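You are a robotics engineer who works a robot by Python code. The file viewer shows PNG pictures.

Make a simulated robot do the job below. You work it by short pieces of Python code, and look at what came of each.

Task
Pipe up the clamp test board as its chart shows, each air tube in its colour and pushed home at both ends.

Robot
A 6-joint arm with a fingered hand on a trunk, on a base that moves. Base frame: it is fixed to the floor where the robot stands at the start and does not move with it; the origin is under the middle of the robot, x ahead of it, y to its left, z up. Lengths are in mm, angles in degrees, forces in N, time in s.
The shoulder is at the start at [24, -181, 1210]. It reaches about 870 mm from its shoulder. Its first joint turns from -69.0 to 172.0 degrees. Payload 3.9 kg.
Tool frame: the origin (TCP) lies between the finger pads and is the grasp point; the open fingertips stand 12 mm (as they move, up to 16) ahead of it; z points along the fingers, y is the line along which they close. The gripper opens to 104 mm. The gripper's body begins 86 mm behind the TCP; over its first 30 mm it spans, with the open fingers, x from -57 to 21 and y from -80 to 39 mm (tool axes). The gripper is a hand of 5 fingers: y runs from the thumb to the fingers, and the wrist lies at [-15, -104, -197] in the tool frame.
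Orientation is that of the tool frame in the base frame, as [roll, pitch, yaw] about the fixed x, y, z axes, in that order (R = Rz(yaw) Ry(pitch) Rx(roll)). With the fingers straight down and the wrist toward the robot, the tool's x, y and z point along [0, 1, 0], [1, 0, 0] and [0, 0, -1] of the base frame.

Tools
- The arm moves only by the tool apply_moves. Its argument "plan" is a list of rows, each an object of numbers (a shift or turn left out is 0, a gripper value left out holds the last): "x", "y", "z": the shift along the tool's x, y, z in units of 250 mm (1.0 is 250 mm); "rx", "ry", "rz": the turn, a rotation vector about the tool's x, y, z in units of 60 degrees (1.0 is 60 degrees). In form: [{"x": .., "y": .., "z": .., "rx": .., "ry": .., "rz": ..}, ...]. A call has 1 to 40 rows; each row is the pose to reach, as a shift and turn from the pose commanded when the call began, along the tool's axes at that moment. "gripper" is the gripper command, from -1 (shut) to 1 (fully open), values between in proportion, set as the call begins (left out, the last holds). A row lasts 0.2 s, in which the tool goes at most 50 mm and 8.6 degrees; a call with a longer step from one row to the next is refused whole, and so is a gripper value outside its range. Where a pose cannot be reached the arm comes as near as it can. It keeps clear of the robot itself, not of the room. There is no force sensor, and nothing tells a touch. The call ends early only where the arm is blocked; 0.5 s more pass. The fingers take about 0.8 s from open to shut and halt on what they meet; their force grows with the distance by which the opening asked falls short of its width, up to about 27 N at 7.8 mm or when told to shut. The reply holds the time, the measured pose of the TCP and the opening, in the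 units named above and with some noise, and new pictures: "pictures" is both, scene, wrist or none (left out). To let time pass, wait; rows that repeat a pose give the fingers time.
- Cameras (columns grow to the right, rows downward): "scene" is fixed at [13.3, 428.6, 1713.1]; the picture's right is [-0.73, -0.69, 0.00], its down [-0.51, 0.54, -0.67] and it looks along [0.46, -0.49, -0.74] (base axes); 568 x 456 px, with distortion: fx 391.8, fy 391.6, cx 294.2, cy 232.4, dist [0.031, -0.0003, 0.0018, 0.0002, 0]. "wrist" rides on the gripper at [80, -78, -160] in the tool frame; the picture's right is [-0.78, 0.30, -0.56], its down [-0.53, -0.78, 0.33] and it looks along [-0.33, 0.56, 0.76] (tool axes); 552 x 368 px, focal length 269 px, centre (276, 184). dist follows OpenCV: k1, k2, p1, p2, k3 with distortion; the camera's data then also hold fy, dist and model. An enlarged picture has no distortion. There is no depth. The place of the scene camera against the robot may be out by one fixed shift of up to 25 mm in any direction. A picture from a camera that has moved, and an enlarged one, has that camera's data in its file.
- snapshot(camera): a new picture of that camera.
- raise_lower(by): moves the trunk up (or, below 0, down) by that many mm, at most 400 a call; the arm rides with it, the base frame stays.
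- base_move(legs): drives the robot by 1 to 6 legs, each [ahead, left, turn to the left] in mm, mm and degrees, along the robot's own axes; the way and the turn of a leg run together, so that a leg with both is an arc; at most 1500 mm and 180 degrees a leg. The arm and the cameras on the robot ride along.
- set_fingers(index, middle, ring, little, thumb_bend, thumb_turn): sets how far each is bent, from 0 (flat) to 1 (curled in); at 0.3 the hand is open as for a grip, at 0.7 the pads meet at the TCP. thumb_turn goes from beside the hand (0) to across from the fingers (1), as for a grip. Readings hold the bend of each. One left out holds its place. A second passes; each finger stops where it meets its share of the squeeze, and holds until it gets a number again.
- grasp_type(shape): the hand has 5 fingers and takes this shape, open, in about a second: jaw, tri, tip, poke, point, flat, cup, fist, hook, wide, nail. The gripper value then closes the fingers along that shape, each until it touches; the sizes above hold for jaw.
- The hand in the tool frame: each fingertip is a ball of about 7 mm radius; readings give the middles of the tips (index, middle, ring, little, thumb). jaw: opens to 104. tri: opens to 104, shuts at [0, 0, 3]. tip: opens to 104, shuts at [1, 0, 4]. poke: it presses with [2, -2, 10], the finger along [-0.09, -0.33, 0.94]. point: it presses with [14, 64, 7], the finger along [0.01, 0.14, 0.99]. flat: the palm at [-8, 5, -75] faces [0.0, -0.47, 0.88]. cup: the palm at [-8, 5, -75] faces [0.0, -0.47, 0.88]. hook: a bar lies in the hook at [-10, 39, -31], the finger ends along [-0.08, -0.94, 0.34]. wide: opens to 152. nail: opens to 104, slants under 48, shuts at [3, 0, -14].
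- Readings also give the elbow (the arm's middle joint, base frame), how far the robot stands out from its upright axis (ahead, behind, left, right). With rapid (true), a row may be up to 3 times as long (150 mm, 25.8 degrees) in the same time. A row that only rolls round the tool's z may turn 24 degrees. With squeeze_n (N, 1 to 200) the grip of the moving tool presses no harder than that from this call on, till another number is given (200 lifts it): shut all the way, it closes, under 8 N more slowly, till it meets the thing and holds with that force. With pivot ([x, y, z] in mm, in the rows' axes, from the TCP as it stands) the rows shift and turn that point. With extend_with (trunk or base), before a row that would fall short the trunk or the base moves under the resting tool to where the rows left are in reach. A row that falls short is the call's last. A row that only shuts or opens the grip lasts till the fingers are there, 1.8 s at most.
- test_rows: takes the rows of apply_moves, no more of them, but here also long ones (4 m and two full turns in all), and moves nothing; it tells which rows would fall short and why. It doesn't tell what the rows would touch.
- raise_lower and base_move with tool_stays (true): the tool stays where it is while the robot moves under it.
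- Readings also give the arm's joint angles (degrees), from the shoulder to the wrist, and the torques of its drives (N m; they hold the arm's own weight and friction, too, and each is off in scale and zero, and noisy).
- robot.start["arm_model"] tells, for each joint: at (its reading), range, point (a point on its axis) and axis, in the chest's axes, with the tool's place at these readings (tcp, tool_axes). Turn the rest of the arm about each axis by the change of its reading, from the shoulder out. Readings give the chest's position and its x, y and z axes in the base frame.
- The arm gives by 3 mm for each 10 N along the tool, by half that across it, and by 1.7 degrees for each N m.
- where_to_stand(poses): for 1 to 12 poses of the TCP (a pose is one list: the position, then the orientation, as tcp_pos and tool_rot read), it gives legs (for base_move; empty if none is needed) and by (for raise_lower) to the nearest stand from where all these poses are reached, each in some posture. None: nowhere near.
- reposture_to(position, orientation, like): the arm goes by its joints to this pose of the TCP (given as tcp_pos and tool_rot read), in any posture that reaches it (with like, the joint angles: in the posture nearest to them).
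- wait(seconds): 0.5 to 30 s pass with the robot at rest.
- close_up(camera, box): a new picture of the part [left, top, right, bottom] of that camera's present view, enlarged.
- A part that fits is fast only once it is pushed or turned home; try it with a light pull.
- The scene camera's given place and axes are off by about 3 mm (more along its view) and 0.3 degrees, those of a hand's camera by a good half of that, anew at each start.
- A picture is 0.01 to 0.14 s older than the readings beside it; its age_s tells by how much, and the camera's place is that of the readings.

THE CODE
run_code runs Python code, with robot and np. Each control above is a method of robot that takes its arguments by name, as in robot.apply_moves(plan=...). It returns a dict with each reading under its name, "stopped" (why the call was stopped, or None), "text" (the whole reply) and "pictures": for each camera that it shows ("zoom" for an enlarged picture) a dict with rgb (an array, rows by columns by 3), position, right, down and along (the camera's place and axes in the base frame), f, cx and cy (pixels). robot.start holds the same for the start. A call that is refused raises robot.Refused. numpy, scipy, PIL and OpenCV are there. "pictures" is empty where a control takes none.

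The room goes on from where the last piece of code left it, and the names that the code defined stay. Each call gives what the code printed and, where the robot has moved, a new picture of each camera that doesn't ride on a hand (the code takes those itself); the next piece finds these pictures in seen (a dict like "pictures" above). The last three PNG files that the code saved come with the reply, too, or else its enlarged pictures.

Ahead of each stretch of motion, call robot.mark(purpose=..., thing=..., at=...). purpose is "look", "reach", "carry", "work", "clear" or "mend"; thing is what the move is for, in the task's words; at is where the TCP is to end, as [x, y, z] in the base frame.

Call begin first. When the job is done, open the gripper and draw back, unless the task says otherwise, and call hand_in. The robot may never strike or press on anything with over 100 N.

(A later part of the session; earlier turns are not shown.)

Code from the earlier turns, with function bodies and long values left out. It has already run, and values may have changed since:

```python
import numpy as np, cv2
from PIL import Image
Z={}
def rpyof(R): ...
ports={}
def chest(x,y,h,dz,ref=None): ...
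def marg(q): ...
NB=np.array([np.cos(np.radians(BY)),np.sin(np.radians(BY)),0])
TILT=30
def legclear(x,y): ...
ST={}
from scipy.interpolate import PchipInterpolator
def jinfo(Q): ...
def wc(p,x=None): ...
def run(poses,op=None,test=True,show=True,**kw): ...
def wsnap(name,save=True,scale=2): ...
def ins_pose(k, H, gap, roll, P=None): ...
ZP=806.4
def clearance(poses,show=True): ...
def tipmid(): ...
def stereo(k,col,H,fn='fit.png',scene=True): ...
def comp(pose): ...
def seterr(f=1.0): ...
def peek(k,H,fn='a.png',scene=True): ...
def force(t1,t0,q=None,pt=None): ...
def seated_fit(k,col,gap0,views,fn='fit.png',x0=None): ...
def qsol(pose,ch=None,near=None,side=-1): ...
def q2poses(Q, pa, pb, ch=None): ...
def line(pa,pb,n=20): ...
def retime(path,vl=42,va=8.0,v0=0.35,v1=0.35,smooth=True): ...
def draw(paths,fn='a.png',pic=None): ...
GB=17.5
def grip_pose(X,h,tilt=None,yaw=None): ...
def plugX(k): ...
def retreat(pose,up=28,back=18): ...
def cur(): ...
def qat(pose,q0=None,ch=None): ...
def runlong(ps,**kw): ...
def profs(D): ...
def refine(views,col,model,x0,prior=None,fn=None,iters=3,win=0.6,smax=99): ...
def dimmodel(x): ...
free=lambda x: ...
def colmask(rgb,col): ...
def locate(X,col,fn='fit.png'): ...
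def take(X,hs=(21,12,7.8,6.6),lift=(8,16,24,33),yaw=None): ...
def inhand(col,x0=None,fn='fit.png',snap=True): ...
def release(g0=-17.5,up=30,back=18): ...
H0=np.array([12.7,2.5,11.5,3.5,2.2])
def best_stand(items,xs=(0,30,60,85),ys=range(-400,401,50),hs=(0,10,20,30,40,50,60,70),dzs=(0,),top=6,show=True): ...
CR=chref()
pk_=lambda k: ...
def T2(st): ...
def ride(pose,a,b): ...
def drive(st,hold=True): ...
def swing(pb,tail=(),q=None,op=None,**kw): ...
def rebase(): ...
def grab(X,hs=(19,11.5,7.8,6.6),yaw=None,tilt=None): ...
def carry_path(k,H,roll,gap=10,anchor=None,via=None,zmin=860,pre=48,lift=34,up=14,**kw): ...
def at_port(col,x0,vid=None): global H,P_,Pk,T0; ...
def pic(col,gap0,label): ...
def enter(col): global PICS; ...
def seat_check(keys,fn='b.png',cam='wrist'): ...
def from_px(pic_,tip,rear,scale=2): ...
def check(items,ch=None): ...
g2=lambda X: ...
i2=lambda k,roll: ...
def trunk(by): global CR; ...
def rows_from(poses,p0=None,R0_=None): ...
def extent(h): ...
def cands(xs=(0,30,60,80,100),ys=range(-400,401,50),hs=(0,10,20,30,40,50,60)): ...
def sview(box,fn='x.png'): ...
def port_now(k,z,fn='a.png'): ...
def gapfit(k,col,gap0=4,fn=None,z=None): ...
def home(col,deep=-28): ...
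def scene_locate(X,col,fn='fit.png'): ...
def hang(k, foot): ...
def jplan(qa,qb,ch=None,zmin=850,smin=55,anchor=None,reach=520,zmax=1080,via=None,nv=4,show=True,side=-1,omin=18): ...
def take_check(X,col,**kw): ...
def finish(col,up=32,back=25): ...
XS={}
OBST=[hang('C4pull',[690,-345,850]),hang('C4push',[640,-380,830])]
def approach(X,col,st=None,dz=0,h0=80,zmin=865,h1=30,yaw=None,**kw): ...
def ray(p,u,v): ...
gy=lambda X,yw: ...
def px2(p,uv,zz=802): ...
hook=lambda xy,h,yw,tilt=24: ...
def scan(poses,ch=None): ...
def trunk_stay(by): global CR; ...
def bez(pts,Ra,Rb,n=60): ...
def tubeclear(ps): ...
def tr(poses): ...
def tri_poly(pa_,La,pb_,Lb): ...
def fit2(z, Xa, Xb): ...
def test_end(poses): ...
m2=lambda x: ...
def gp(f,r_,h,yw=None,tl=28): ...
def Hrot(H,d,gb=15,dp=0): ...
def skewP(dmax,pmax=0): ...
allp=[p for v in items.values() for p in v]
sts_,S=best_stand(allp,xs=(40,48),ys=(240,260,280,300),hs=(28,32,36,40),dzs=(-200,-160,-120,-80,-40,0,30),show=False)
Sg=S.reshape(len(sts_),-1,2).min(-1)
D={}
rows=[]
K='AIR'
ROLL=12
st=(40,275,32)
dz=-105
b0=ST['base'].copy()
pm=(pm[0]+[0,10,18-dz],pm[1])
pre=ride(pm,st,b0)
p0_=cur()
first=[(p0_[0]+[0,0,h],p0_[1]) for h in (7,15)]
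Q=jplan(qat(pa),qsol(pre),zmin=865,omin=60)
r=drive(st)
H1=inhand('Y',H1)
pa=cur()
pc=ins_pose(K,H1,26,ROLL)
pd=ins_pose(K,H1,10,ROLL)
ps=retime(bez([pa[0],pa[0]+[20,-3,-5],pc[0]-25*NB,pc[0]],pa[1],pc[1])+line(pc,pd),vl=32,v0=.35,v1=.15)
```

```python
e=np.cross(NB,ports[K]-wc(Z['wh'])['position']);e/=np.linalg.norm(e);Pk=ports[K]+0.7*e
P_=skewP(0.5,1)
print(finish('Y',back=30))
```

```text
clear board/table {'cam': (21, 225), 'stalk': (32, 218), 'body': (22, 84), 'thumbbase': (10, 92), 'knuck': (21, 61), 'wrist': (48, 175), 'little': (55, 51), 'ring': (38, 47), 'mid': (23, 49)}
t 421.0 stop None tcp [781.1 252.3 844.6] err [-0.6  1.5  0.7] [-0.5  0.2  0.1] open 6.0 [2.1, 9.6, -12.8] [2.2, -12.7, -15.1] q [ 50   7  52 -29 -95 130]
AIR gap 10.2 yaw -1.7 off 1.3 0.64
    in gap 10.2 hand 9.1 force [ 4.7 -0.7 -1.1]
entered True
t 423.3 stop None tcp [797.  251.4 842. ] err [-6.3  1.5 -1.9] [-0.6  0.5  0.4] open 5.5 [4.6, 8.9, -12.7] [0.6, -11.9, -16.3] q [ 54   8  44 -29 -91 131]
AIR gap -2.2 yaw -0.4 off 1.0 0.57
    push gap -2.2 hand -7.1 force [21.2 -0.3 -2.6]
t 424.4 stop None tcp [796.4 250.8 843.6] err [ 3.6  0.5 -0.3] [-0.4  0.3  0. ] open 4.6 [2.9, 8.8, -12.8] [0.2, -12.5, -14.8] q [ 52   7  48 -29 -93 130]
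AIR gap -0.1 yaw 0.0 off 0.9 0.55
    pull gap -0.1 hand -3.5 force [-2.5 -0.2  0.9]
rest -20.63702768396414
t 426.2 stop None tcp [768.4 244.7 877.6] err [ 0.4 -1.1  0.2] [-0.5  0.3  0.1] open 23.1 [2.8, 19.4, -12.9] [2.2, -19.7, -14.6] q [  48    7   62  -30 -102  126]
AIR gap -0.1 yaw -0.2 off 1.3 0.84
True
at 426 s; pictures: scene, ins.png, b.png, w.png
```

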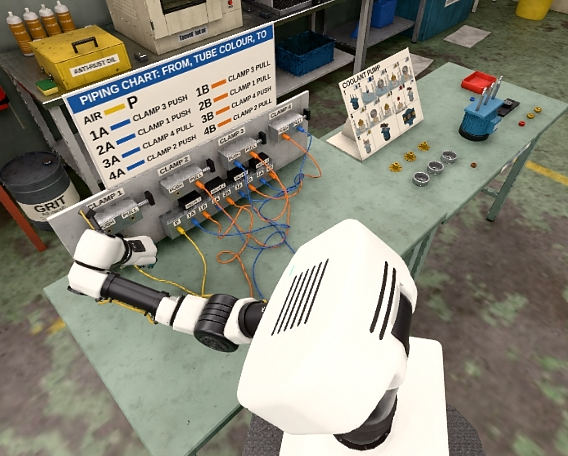

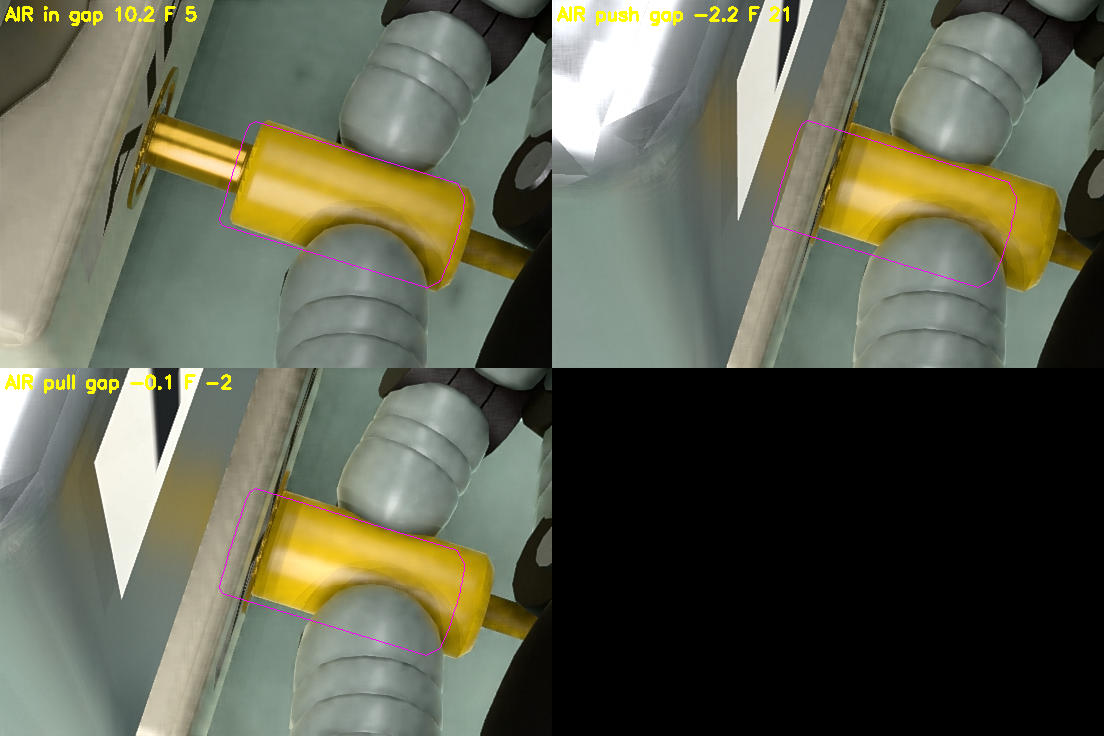

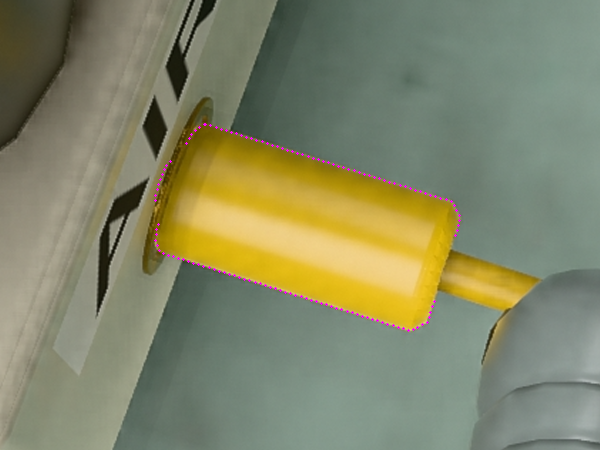

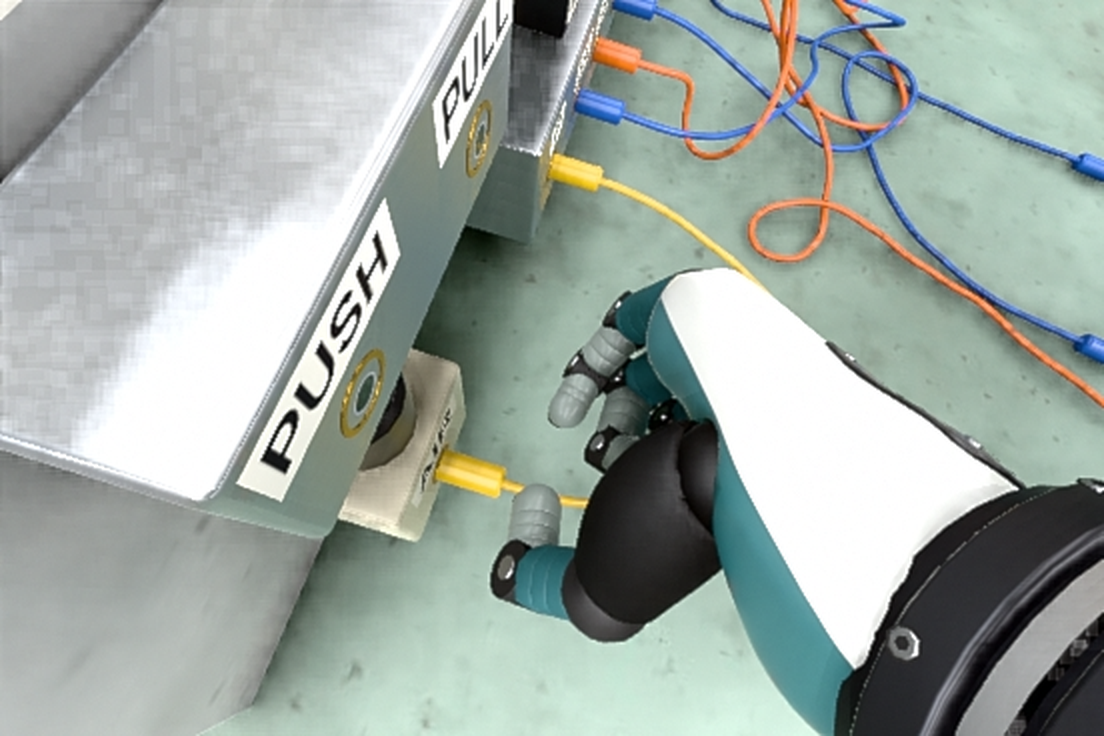

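```python
w=wc(Z['wh'])
for nm,L in (('O2',[(880,230),(930,270),(985,303),(1040,350),(1100,402)]),('B2',[(895,210),(940,258),(1000,305),(1075,340)]),('B3',[(930,98),(1070,158)])):
    print(nm,[np.round(px2(w,uv,803)[:2]).tolist() for uv in L])
print(XS['O2a'],XS['B2a'])
Xo=np.array([400,125,ZP,135,0.])
its=[('O2a7',grip_pose(Xo,7)),('O2a50',grip_pose(Xo,50)),('C1pull',i2('C1pull',15)[0]),('pre',i2('C1pull',15)[1]),('B2a7',grip_pose(XS['B2a'],7)),('B2a50',grip_pose(XS['B2a'],50)),('C1push',i2('C1push',15)[0]),('pre',i2('C1push',15)[1]),('B3a7',grip_pose(XS['B3a'],7)),('B3a50',grip_pose(XS['B3a'],50)),('C2push',i2('C2push',15)[0]),('pre',i2('C2push',15)[1])]
for dz in (0,50,90,130):
    ch=chest(*ST['base'],dz,CR);o=[]
    for nm,p in its:
        q=qsol(p,ch);o.append('%s %s'%(nm,'-' if q is None else '%d/%.2f'%(marg(q),-jinfo(q)[0])))
    print(dz,o)
```

```text
O2 [[586.0, 22.0], [553.0, 43.0], [517.0, 57.0], [483.0, 81.0], [449.0, 106.0]]
B2 [[576.0, 1.0], [546.0, 31.0], [507.0, 55.0], [459.0, 66.0]]
B3 [[547.0, -116.0], [440.0, -94.0]]
[406.2 137.  806.4 148.4   0. ] [419.5  77.4 806.4 149.7   0. ]
0 ['O2a7 -', 'O2a50 -', 'C1pull 9/0.39', 'pre -', 'B2a7 -', 'B2a50 -', 'C1push 11/0.35', 'pre 0/0.50', 'B3a7 -', 'B3a50 -', 'C2push 8/0.36', 'pre -']
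50 ['O2a7 -', 'O2a50 -', 'C1pull 14/0.38', 'pre 2/0.50', 'B2a7 -', 'B2a50 -', 'C1push 16/0.33', 'pre 5/0.49', 'B3a7 8/0.11', 'B3a50 -', 'C2push 14/0.36', 'pre 3/0.33']
90 ['O2a7 0/0.06', 'O2a50 -', 'C1pull 19/0.36', 'pre 7/0.49', 'B2a7 20/0.13', 'B2a50 -', 'C1push 21/0.31', 'pre 9/0.47', 'B3a7 31/0.19', 'B3a50 5/0.10', 'C2push 19/0.36', 'pre 8/0.36']
130 ['O2a7 24/0.13', 'O2a50 -', 'C1pull 24/0.33', 'pre 13/0.48', 'B2a7 34/0.24', 'B2a50 17/0.12', 'C1push 27/0.27', 'pre 15/0.45', 'B3a7 31/0.20', 'B3a50 29/0.19', 'C2push 24/0.34', 'pre 14/0.39']
at 426 s; pictures: none, as the robot has not moved
```

```python
Xo=XS['O2a'];its[0]=('O2a7',grip_pose(Xo,7));its[1]=('O2a45',grip_pose(Xo,45))
for st_,dz in ((ST['base'],135),(ST['base'],152),((42,265,27),130),((42,255,28),130)):
    ch=chest(*st_,dz,CR);o=[]
    for nm,p in its:
        q=qsol(p,ch);o.append('%s %s'%(nm,'-' if q is None else '%d/%.2f'%(marg(q),-jinfo(q)[0])))
    print(st_,dz,o)
check([('now',cur())],chest(*ST['base'],150,CR))
```

```text
[ 43.2 276.8  31.6] 135 ['O2a7 36/0.27', 'O2a45 29/0.16', 'C1pull 25/0.33', 'pre 13/0.47', 'B2a7 35/0.26', 'B2a50 21/0.14', 'C1push 27/0.27', 'pre 15/0.45', 'B3a7 30/0.19', 'B3a50 31/0.20', 'C2push 25/0.34', 'pre 15/0.40']
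[ 43.2 276.8  31.6] 152 ['O2a7 39/0.32', 'O2a45 32/0.21', 'C1pull 27/0.31', 'pre 16/0.46', 'B2a7 39/0.30', 'B2a50 29/0.19', 'C1push 30/0.25', 'pre 17/0.43', 'B3a7 28/0.16', 'B3a50 34/0.21', 'C2push 28/0.33', 'pre 17/0.40']
(42, 265, 27) 130 ['O2a7 42/0.35', 'O2a45 34/0.26', 'C1pull 28/0.29', 'pre 16/0.46', 'B2a7 44/0.31', 'B2a50 36/0.20', 'C1push 24/0.19', 'pre 18/0.41', 'B3a7 28/0.22', 'B3a50 34/0.22', 'C2push 27/0.34', 'pre 15/0.45']
(42, 255, 28) 130 ['O2a7 41/0.35', 'O2a45 33/0.25', 'C1pull 28/0.29', 'pre 16/0.46', 'B2a7 43/0.31', 'B2a50 35/0.19', 'C1push 24/0.19', 'pre 18/0.41', 'B3a7 31/0.23', 'B3a50 37/0.22', 'C2push 26/0.34', 'pre 14/0.45']
now (array([ 45,   7,  38, -29, -78, 140]), 'marg 30 sv 0.24')
at 426 s; pictures: none, as the robot has not moved
```

```python
X=XS['O2a']
robot.mark(purpose='reach',thing='orange air tube plug from 2B for clamp 1 pull',at=grip_pose(X,7)[0].tolist())
r=trunk_stay(143);assert not r['stopped']
ps=swing(grip_pose(X,52),[grip_pose(X,30)],zmin=865,omin=50);tubeclear(ps);print(tr(ps[:40]));print([np.round(p).tolist() for p,R in ps[::3]])
runlong(ps)
X=locate(X,'O');Image.fromarray(Z['wh']['rgb']).resize((1104,736),Image.LANCZOS).save('w.png');print('err',ST['p']-ST['cp']);rebase()
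```

```text
t 429.1 stop None tcp [768.7, 244.9, 877.5] [-167.5, -24.7, -10.8] open 23.1 idx [2.8, 19.4, -12.9] thumb [2.2, -19.7, -14.6] 
  q [48.0, 5.8, 0.0, 26.9, -31.7, -74.6, 142.4] base [43.2, 276.8, 31.6] chest [19.1, 259.4, 1338.7]
[ -29.6   -2.2 1338.7] [-442.0, 15.0] None
jplan cost 50 marg 23 sv 0.15 tubes 112 TCP [[768, 246, 878], [715, 228, 879], [660, 205, 884], [587, 181, 887], [504, 158, 879]]
24
clear board/table {'cam': (54, 184), 'stalk': (76, 172), 'body': (52, 49), 'thumbbase': (42, 53), 'knuck': (52, 37), 'wrist': (88, 121), 'little': (88, 23), 'ring': (70, 23), 'mid': (55, 28)}
tubes {'cam': 244, 'stalk': 214, 'body': 103, 'thumbbase': 142, 'knuck': 112, 'wrist': 113, 'little': 126, 'ring': 132, 'mid': 134, 'tips': 151, 'pin': 188}
every row is in reach
[[763.0, 243.0, 878.0], [724.0, 231.0, 879.0], [692.0, 218.0, 880.0], [663.0, 206.0, 884.0], [628.0, 194.0, 886.0], [583.0, 180.0, 887.0], [527.0, 163.0, 884.0], [434.0, 139.0, 847.0]]
t 435.0 stop None tcp [417.4 130.3 817. ] err [ 0.6 -1.1  0.7] [-0.1  0.2  0.1] open 23.1 [2.8, 19.4, -12.9] [2.2, -19.7, -14.6] q [-31  56 103 100 -45 -35]
plug [404.8 137.  805.9 148.1  -0.4] g 0.82 rms 0.029 [137] moved [-1.4 -0.  -0.5 -0.2 -0.4]
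err [ 0.7 -0.9 -0.3]
at 435 s; pictures: scene, fit.png, w.png
```

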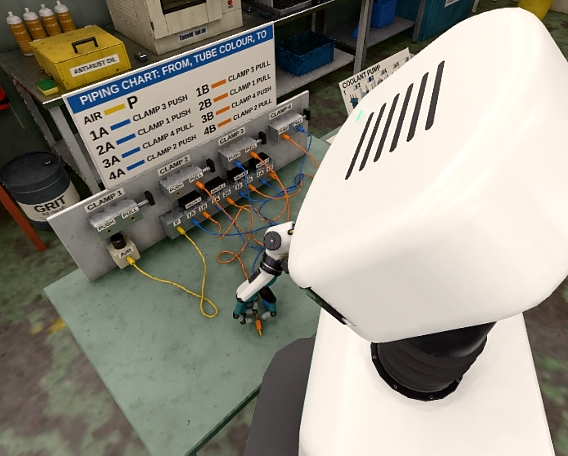

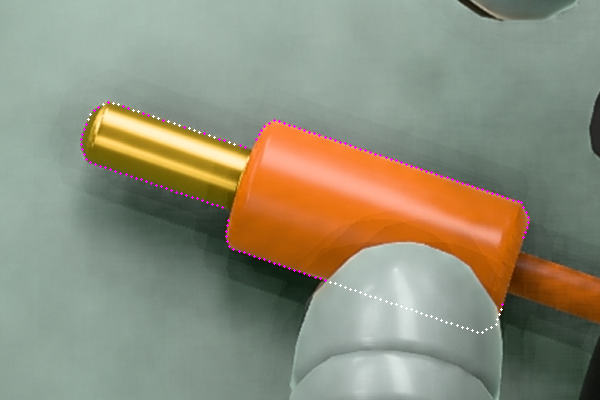

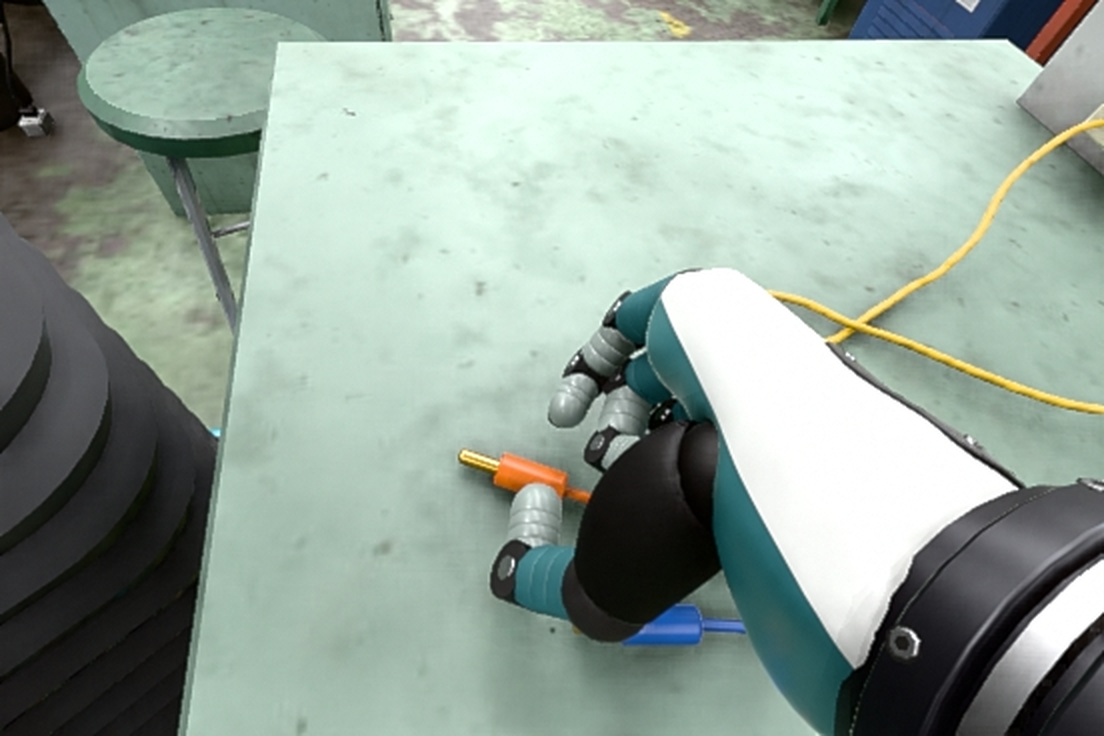

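```python
H1=take_check(X,'O');print(H1)
K='C1pull';ROLL=15
ps=carry_path(K,H1,ROLL,pre=55,up=5,omin=50);tubeclear(ps);print(tr(ps))
print([np.round(p).tolist() for p,R in ps[::2]])
```

```text
t 436.0 stop None tcp [415.4 131.9 794.7] err [-0.   0.6  1.8] [ 0.3 -0.3 -0.1] open 23.1 [2.0, 18.7, -14.2] [3.6, -19.4, -15.7] q [-28  50  98  98 -48 -38]
t 437.4 stop None tcp [414.6 130.7 794.4] err [-0.8 -0.6  1.5] [ 0.3 -0.3 -0.2] open 7.7 [3.2, 8.9, -13.6] [2.6, -12.8, -15.7] q [-28  50  98  98 -48 -38]
in hand [11.4, 2.1, 14.1, 1.1, 2.1] g 0.85 rms 0.033 [142] tip [27.3  2.4 14.7] off tips [-1.3 -0.2 -0.7]
err [-1.1 -0.7  1.3]
[11.4  1.8 14.4  2.1  5.1]
jplan cost 37 marg 15 sv 0.25 tubes 118 TCP [[415, 131, 827], [487, 150, 875], [555, 166, 900], [618, 180, 917], [674, 192, 939]]
27
clear board/table {'cam': (56, 167), 'stalk': (99, 156), 'body': (61, 33), 'thumbbase': (50, 37), 'knuck': (51, 21), 'wrist': (120, 105), 'little': (86, 6), 'ring': (68, 6), 'mid': (53, 12)}
tubes {'cam': 236, 'stalk': 207, 'body': 97, 'thumbbase': 139, 'knuck': 118, 'wrist': 104, 'little': 128, 'ring': 143, 'mid': 147, 'tips': 150, 'pin': 190}
every row is in reach
[[415.0, 131.0, 800.0], [415.0, 131.0, 818.0], [458.0, 144.0, 857.0], [512.0, 156.0, 886.0], [549.0, 165.0, 898.0], [579.0, 172.0, 907.0], [606.0, 177.0, 914.0], [629.0, 182.0, 921.0], [650.0, 187.0, 929.0], [669.0, 191.0, 937.0], [688.0, 195.0, 946.0], [707.0, 199.0, 957.0], [738.0, 202.0, 964.0], [764.0, 201.0, 962.0]]
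at 437 s; pictures: scene, fit.png
```

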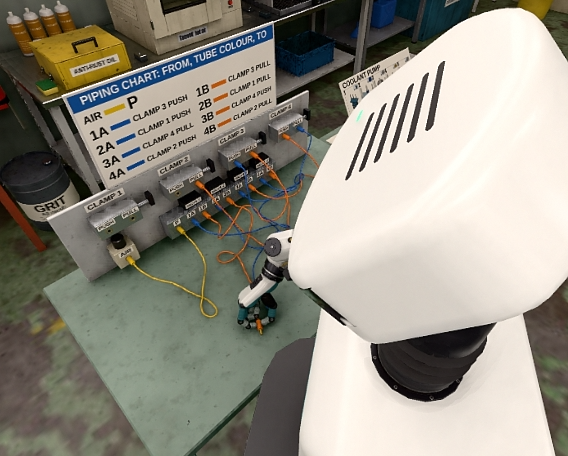

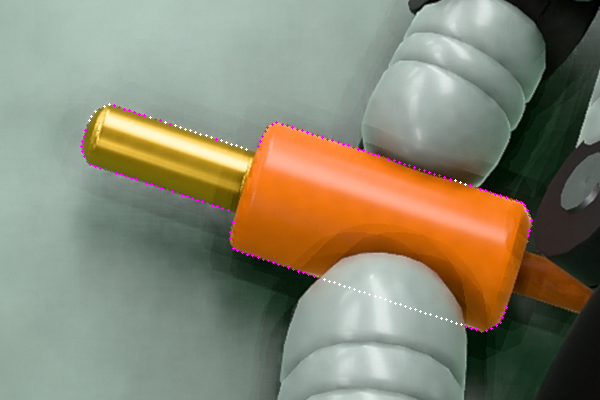

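```python
robot.mark(purpose='carry',thing='orange air tube plug to clamp 1 pull',at=ps[-1][0].tolist())
runlong(ps);at_port('O',H1)
```

```text
t 443.4 stop None tcp [764.7 199.9 964.5] err [ 0.6 -0.9  2.8] [-0.1 -0.  -0. ] open 6.8 [2.9, 10.7, -12.5] [2.2, -13.3, -14.7] q [ 39  12  60 -21 -93 128]
in hand [11.6, 2.7, 13.2, 5.6, 9.1] g 0.85 rms 0.046 [164] tip [27.4  4.3 15.7] off tips [-1.  -0.3 -2.6]
port C1pull score 0.74 across 0.91
err [ 0.8 -0.   1.9]
at 444 s; pictures: scene, fit.png, w.png, a.png
```

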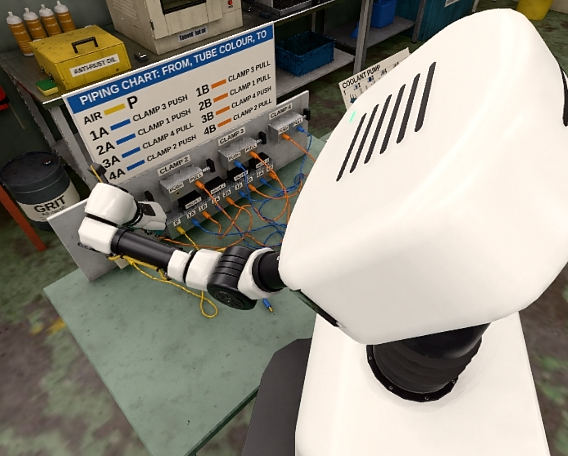

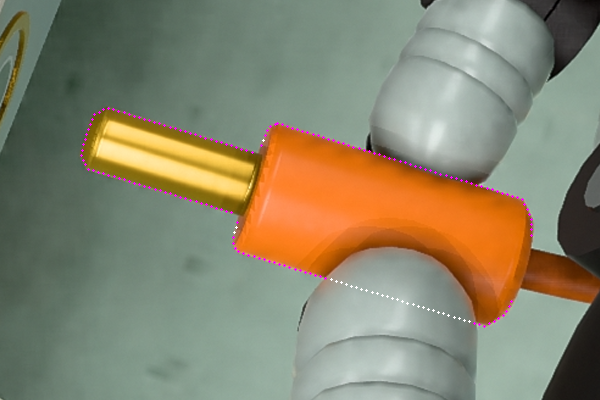

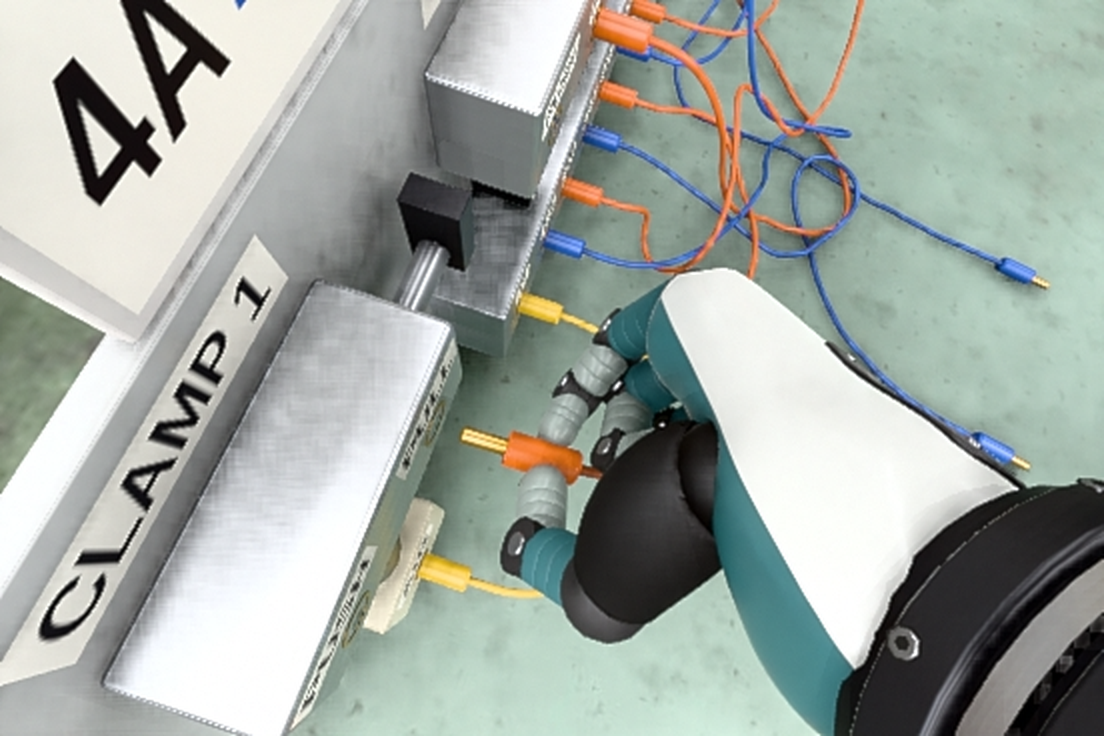

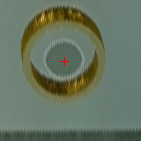

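```python
P_=skewP(2,3.5)
print(finish('O',back=32))
```

```text
clear board/table {'cam': (21, 345), 'stalk': (64, 341), 'body': (34, 205), 'thumbbase': (24, 215), 'knuck': (20, 180), 'wrist': (84, 301), 'little': (55, 172), 'ring': (37, 167), 'mid': (22, 168)}
t 445.8 stop None tcp [778.4 198.6 962.8] err [-1.2 -1.8 -0.7] [-0.1  0.3 -0.3] open 6.8 [2.9, 10.7, -12.5] [2.2, -13.3, -14.7] q [ 47  13  46 -20 -92 128]
C1pull gap 10.3 yaw -1.1 off 0.5 0.61
    in gap 10.3 hand 9.8 force [1.2 0.9 2. ]
entered True
t 448.1 stop None tcp [793.4 199.3 963.6] err [-8.3 -0.2 -0. ] [ 0.1  0.4 -0.4] open 5.4 [4.6, 8.9, -13.0] [0.6, -12.7, -16.3] q [ 50  13  41 -22 -86 130]
C1pull gap -0.4 yaw -0.1 off 0.4 0.52
    push gap -0.4 hand -4.4 force [15.5  1.1  2.3]
t 449.1 stop None tcp [790.  199.2 962.7] err [ 1.3 -0.9 -0.9] [-0.2  0.1 -0.3] open 5.0 [4.6, 8.9, -13.0] [2.3, -11.5, -15.5] q [ 47  13  46 -22 -89 129]
C1pull gap -1.0 yaw -1.4 off 1.5 0.59
    pull gap -1.0 hand -2.3 force [-8.3  1.9  4.5]
rest -18.24108694420715
t 450.5 stop None tcp [761.8 194.4 996.7] err [-1.2  0.5 -1.2] [ 0.2  0.2 -0.2] open 24.3 [1.8, 19.1, -13.8] [1.6, -20.0, -14.5] q [ 41  13  63 -20 -99 126]
C1pull gap -0.8 yaw -0.4 off 0.8 0.9
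True
at 450 s; pictures: scene, ins.png, b.png, w.png
```

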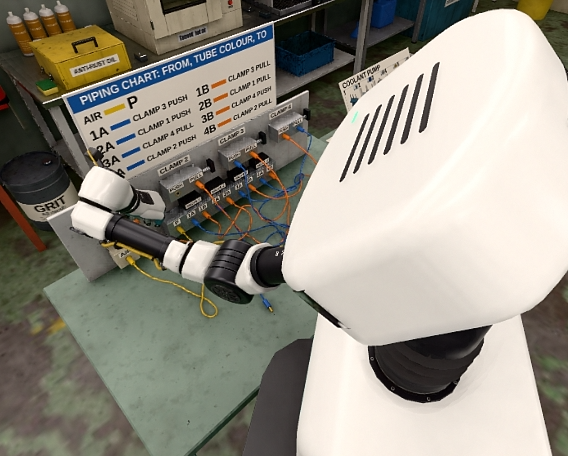

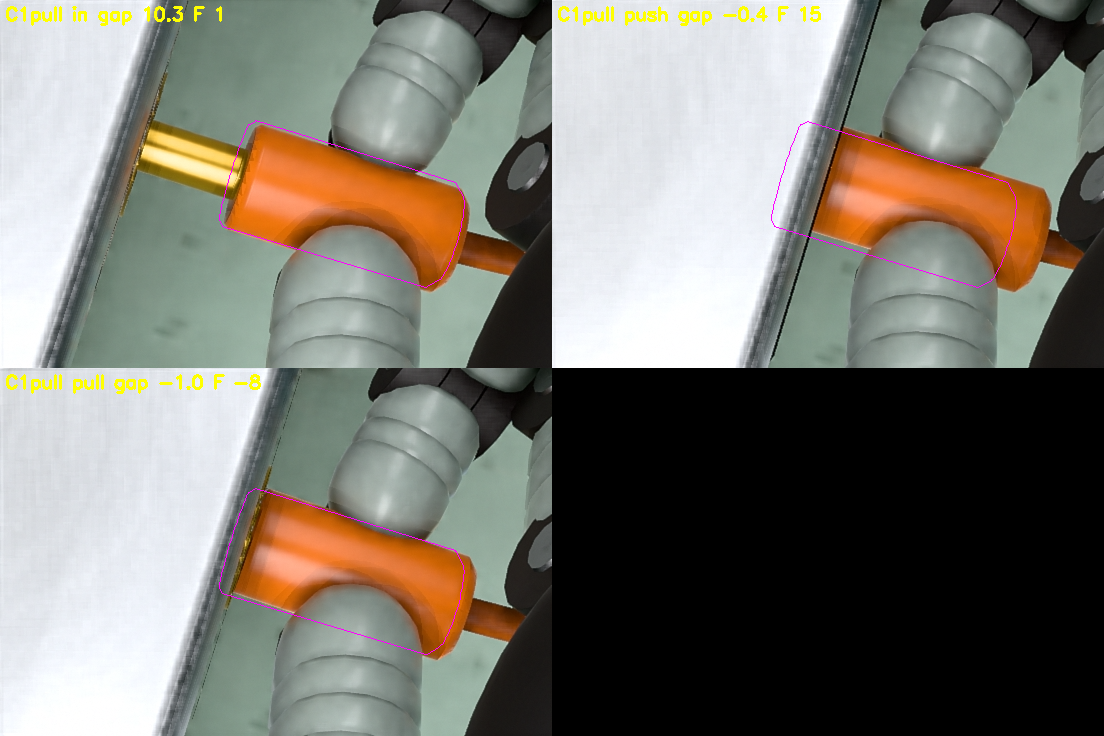

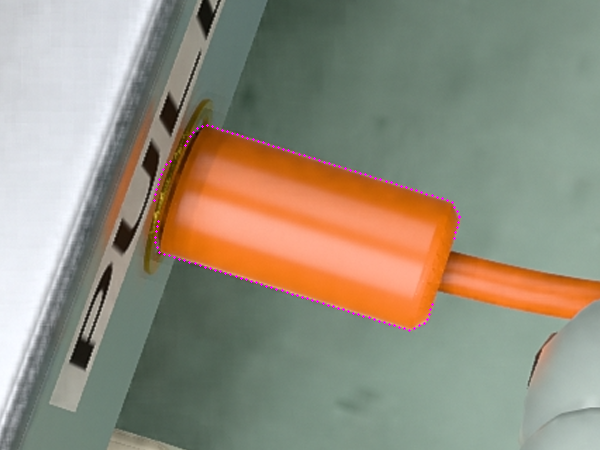

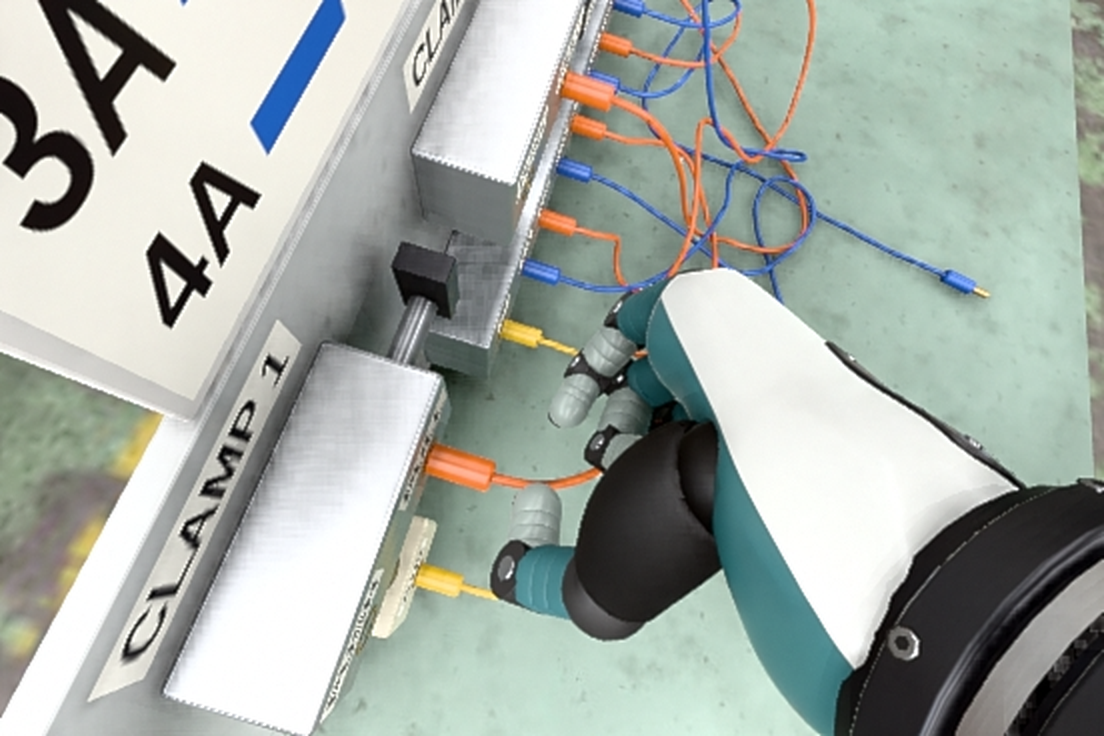

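```python
OBST.append(PchipInterpolator(np.arange(5),np.array([[777,198,975],[735,190,958],[685,150,920],[640,95,870],[635,30,830.]]))(np.linspace(0,4,14)))
X=XS['B2a']
ps=swing(grip_pose(X,52),[grip_pose(X,30)],zmin=865,omin=55);tubeclear(ps);print(tr(ps[:40]));print([np.round(p).tolist() for p,R in ps[::3]])
robot.mark(purpose='reach',thing='blue air tube plug from 2A for clamp 1 push',at=grip_pose(X,7)[0].tolist())
runlong(ps)
X=locate(X,'B');Image.fromarray(Z['wh']['rgb']).resize((1104,736),Image.LANCZOS).save('w.png');print('err',ST['p']-ST['cp']);rebase()
zs=sview([110,160,300,312])
```

```text
jplan cost 59 marg 11 sv 0.18 tubes 45 TCP [[763, 194, 998], [717, 133, 1001], [669, 92, 968], [598, 67, 931], [513, 65, 886]]
26
clear board/table {'cam': (54, 184), 'stalk': (97, 172), 'body': (83, 49), 'thumbbase': (73, 53), 'knuck': (65, 37), 'wrist': (118, 121), 'little': (90, 23), 'ring': (72, 23), 'mid': (57, 28)}
tubes {'cam': 172, 'stalk': 180, 'body': 74, 'thumbbase': 86, 'knuck': 57, 'wrist': 90, 'little': 61, 'ring': 55, 'mid': 54, 'tips': 21, 'pin': 56}
every row is in reach
[[760.0, 189.0, 999.0], [728.0, 146.0, 1004.0], [692.0, 108.0, 985.0], [671.0, 93.0, 969.0], [652.0, 83.0, 957.0], [629.0, 74.0, 945.0], [591.0, 67.0, 928.0], [514.0, 65.0, 887.0], [430.0, 72.0, 831.0]]
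t 456.2 stop None tcp [428.8  74.1 815.2] err [-1.5  2.1 -1.1] [ 0.1  0.  -0.4] open 23.6 [1.8, 19.1, -13.8] [2.3, -19.3, -14.4] q [-33  62  93 118 -46 -50]
plug [433.2  74.  806.3 166.6   0.1] g 0.67 rms 0.042 [99] moved [13.7 -3.4 -0.1 16.9  0.1]
err [-1.6  1.9 -1.9]
x (453, 568, 3) 1168.5 548.1 216.0
at 456 s; pictures: scene, fit.png, w.png, x.png
```

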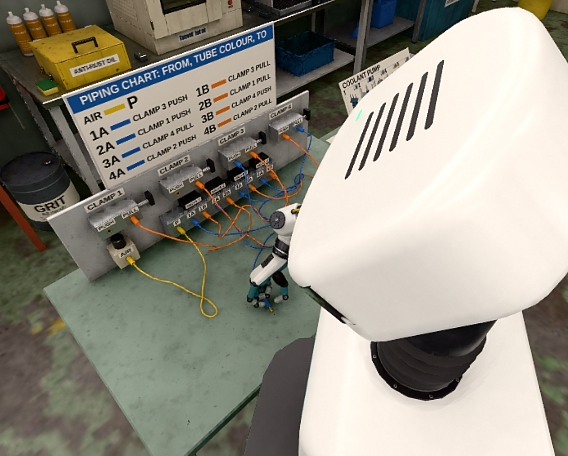

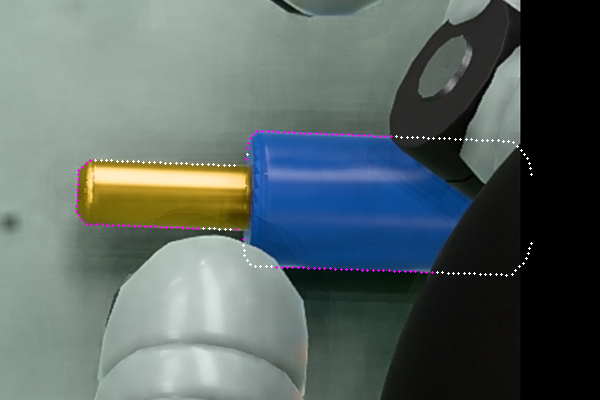

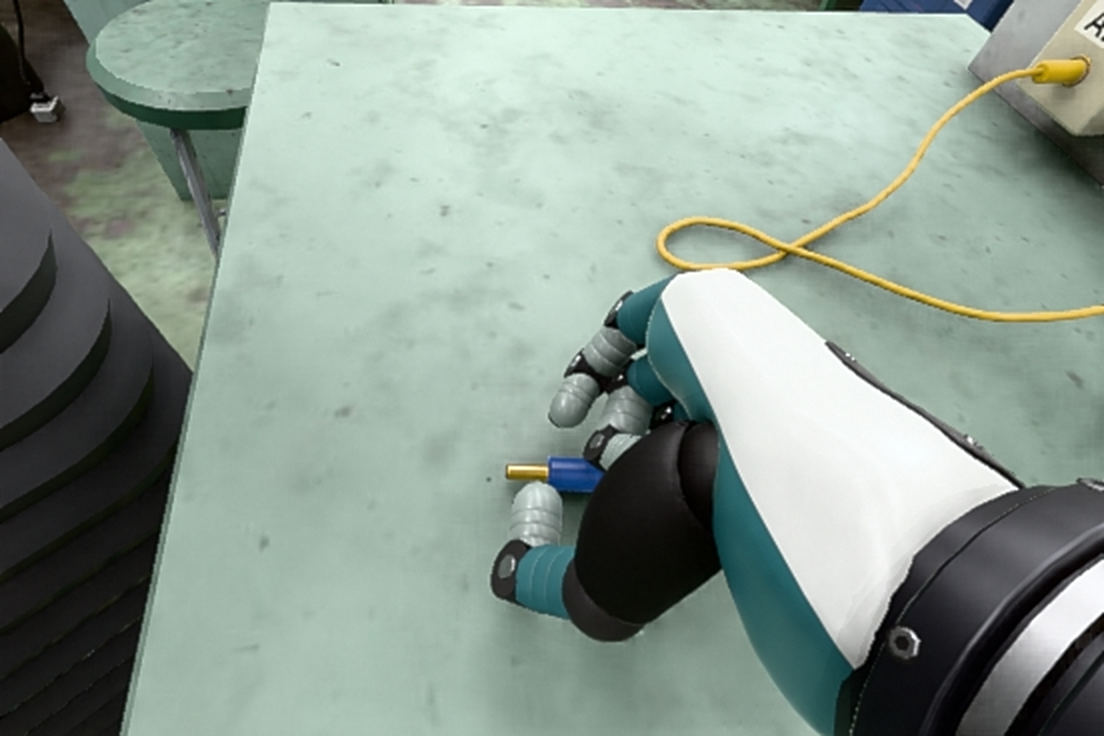

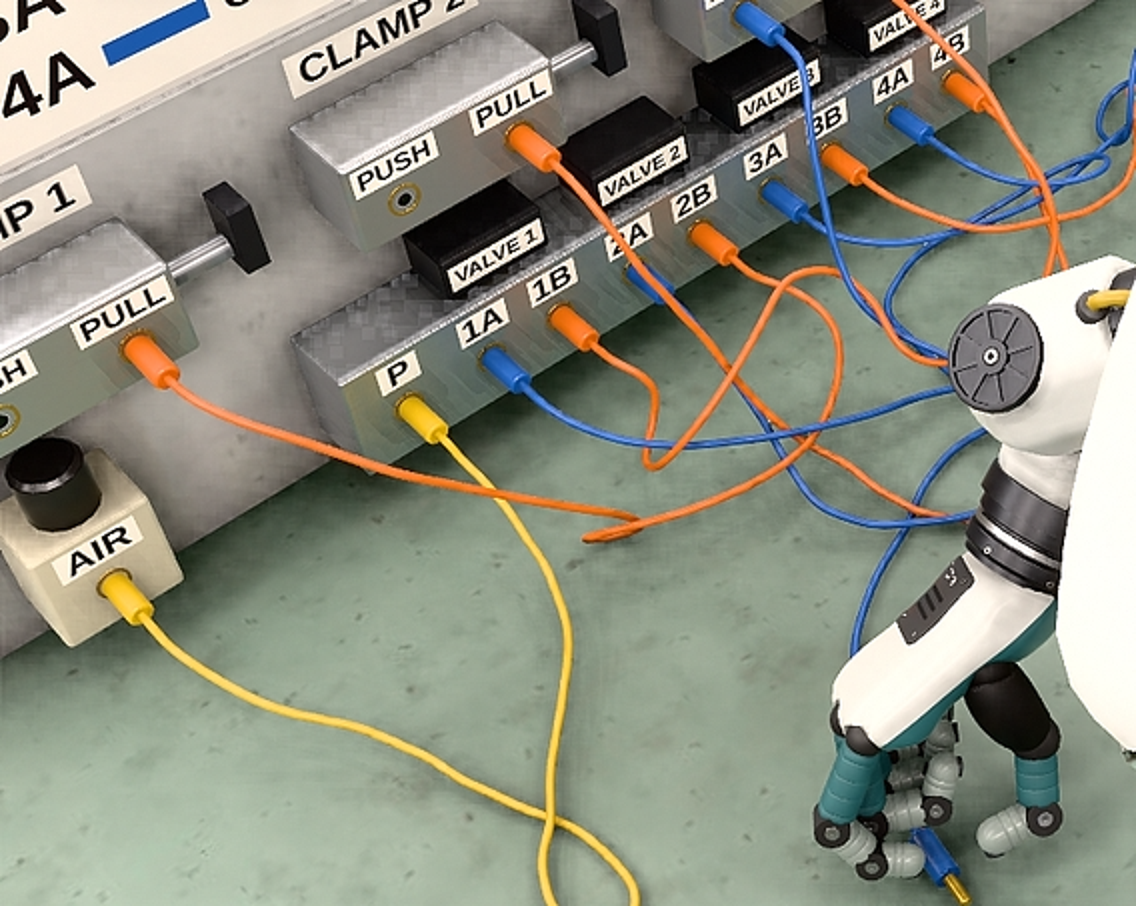

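```python
import inspect
print(X, cur())
```

```text
[433.2  74.  806.3 166.6   0.1] (array([428.7,  73.9, 814.4]), array([[-0.7,  0.5, -0.4],
       [ 0.4,  0.9,  0.3],
       [ 0.5, -0. , -0.9]]))
at 456 s; pictures: none, as the robot has not moved
```

```python
g=grip_pose(X,24)
print(g[0],cur()[0])
robot.mark(purpose='reach',thing='blue air tube plug (tube from 2A)',at=grip_pose(X,7)[0].tolist())
ps=retime(line(cur(),g),v0=.5,v1=.5);print(len(ps))
run(ps)
X=locate(X,'B');Image.fromarray(Z['wh']['rgb']).resize((1104,736),Image.LANCZOS).save('w.png');print('err',ST['p']-ST['cp']);rebase()
```

```text
[445.1  72.  810.3] [428.7  73.9 814.4]
4
t 457.6 stop None tcp [443.9  72.3 813.1] err [-1.2  0.3  2.8] [ 0.  -0.   0.5] open 23.6 [1.8, 19.1, -13.8] [2.3, -19.3, -14.4] q [-16  53  84 104 -72 -57]
plug [433.5  75.8 807.5 166.7   0.2] g 0.78 rms 0.029 [132] moved [0.3 1.8 1.2 0.  0. ]
err [-0.4  2.4  2.8]
at 458 s; pictures: scene, fit.png, w.png
```

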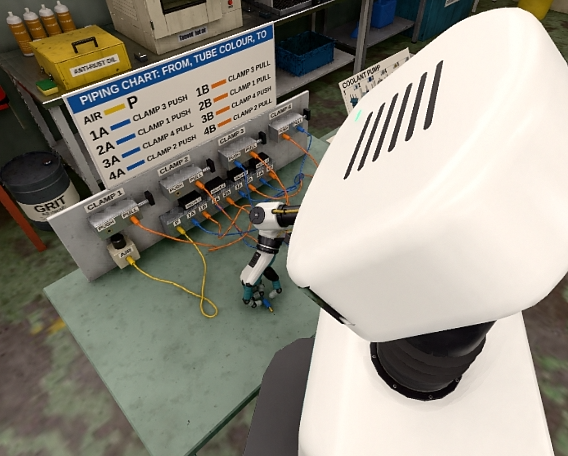

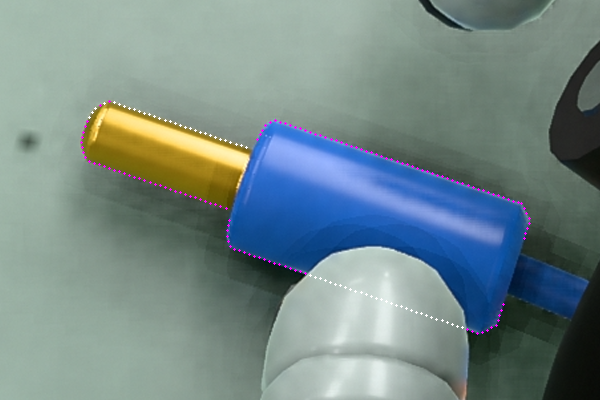

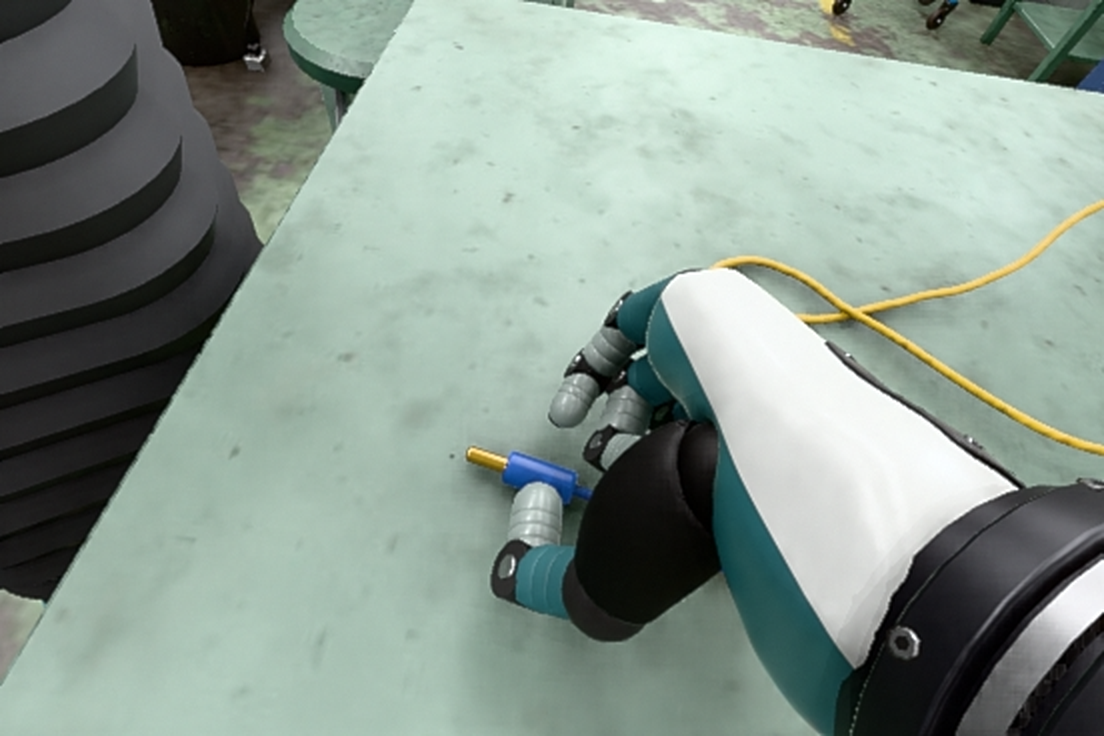

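```python
print(GB,TILT)
for t in ST['r']['fingertips']: print(ST['p']+ST['R']@np.array(t))
X2=locate(X,'B');print(ST['p'],ST['cp'])
w=wsnap('wh',save=False);Image.fromarray(Z['wh']['rgb']).resize((1104,736),Image.LANCZOS).save('w.png')
```

```text
17.5 30
[454.2  91.8 825.9]
[473.6  63.8 849.7]
[490.7  56.5 847.8]
[503.3  53.3 848.5]
[445.5  54.5 826.7]
plug [433.5  75.8 807.5 166.7   0.2] g 0.84 rms 0.035 [131] moved [-0.  0. -0.  0.  0.]
[444.7  74.4 813.1] [444.7  74.4 813.1]
at 458 s; pictures: fit.png, w.png
```

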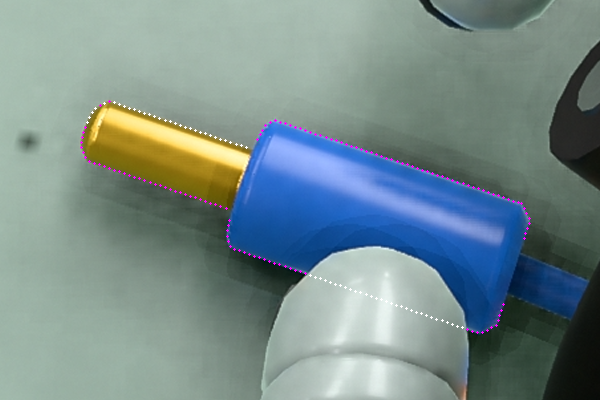

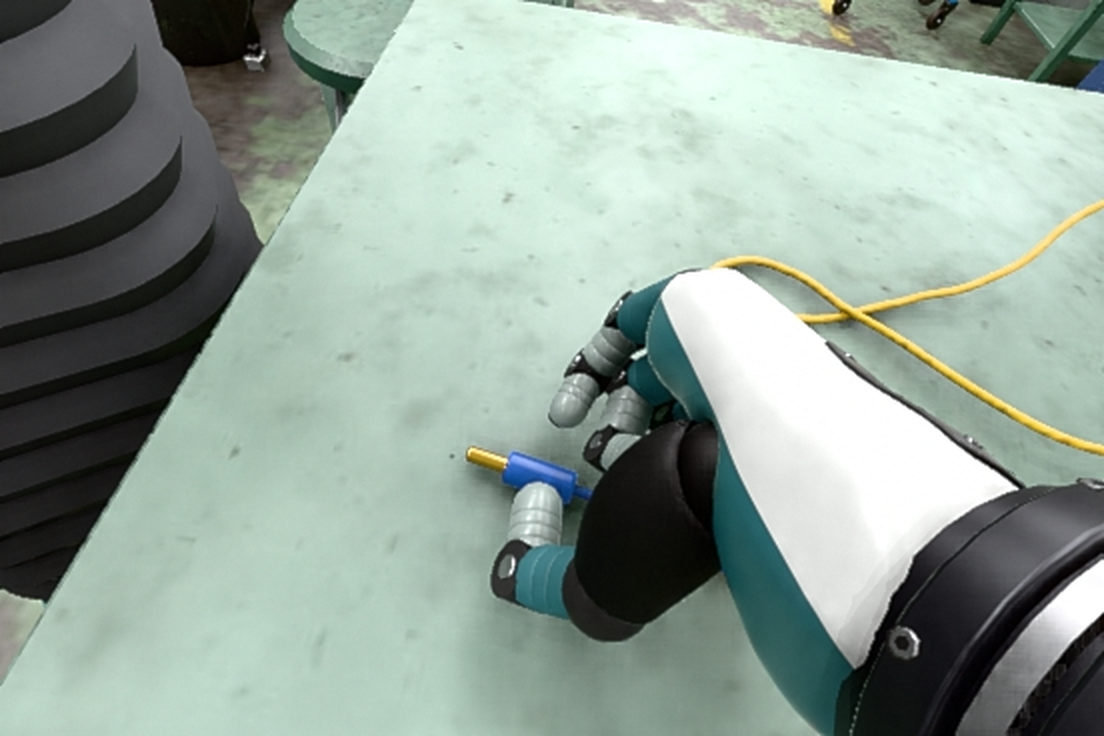

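```python
H1=take_check(X,'B');print(H1)
Image.fromarray(Z['wh']['rgb']).resize((1104,736),Image.LANCZOS).save('w.png')
```

```text
t 458.7 stop None tcp [444.6  71.3 793. ] err [-0.8 -2.5  0.1] [ 0.1 -0.1 -0.2] open 24.0 [1.8, 19.1, -13.8] [3.5, -18.4, -16.3] q [-14  50  80 101 -74 -59]
t 460.0 stop None tcp [444.7  71.8 793.4] err [-0.7 -2.   0.5] [ 0.4 -0.3 -0.1] open 8.4 [3.2, 10.3, -13.8] [2.4, -13.1, -15.8] q [-14  50  79 101 -74 -59]
in hand [12.6, 1.8, 13.5, 0.4, 0.3] g 0.83 rms 0.052 [148] tip [28.6  1.9 13.6] off tips [ 0.1  0.3 -0.8]
err [ 0.1 -1.6  0.7]
[12.6  1.5 13.8  1.4  3.3]
at 460 s; pictures: scene, fit.png, w.png
```

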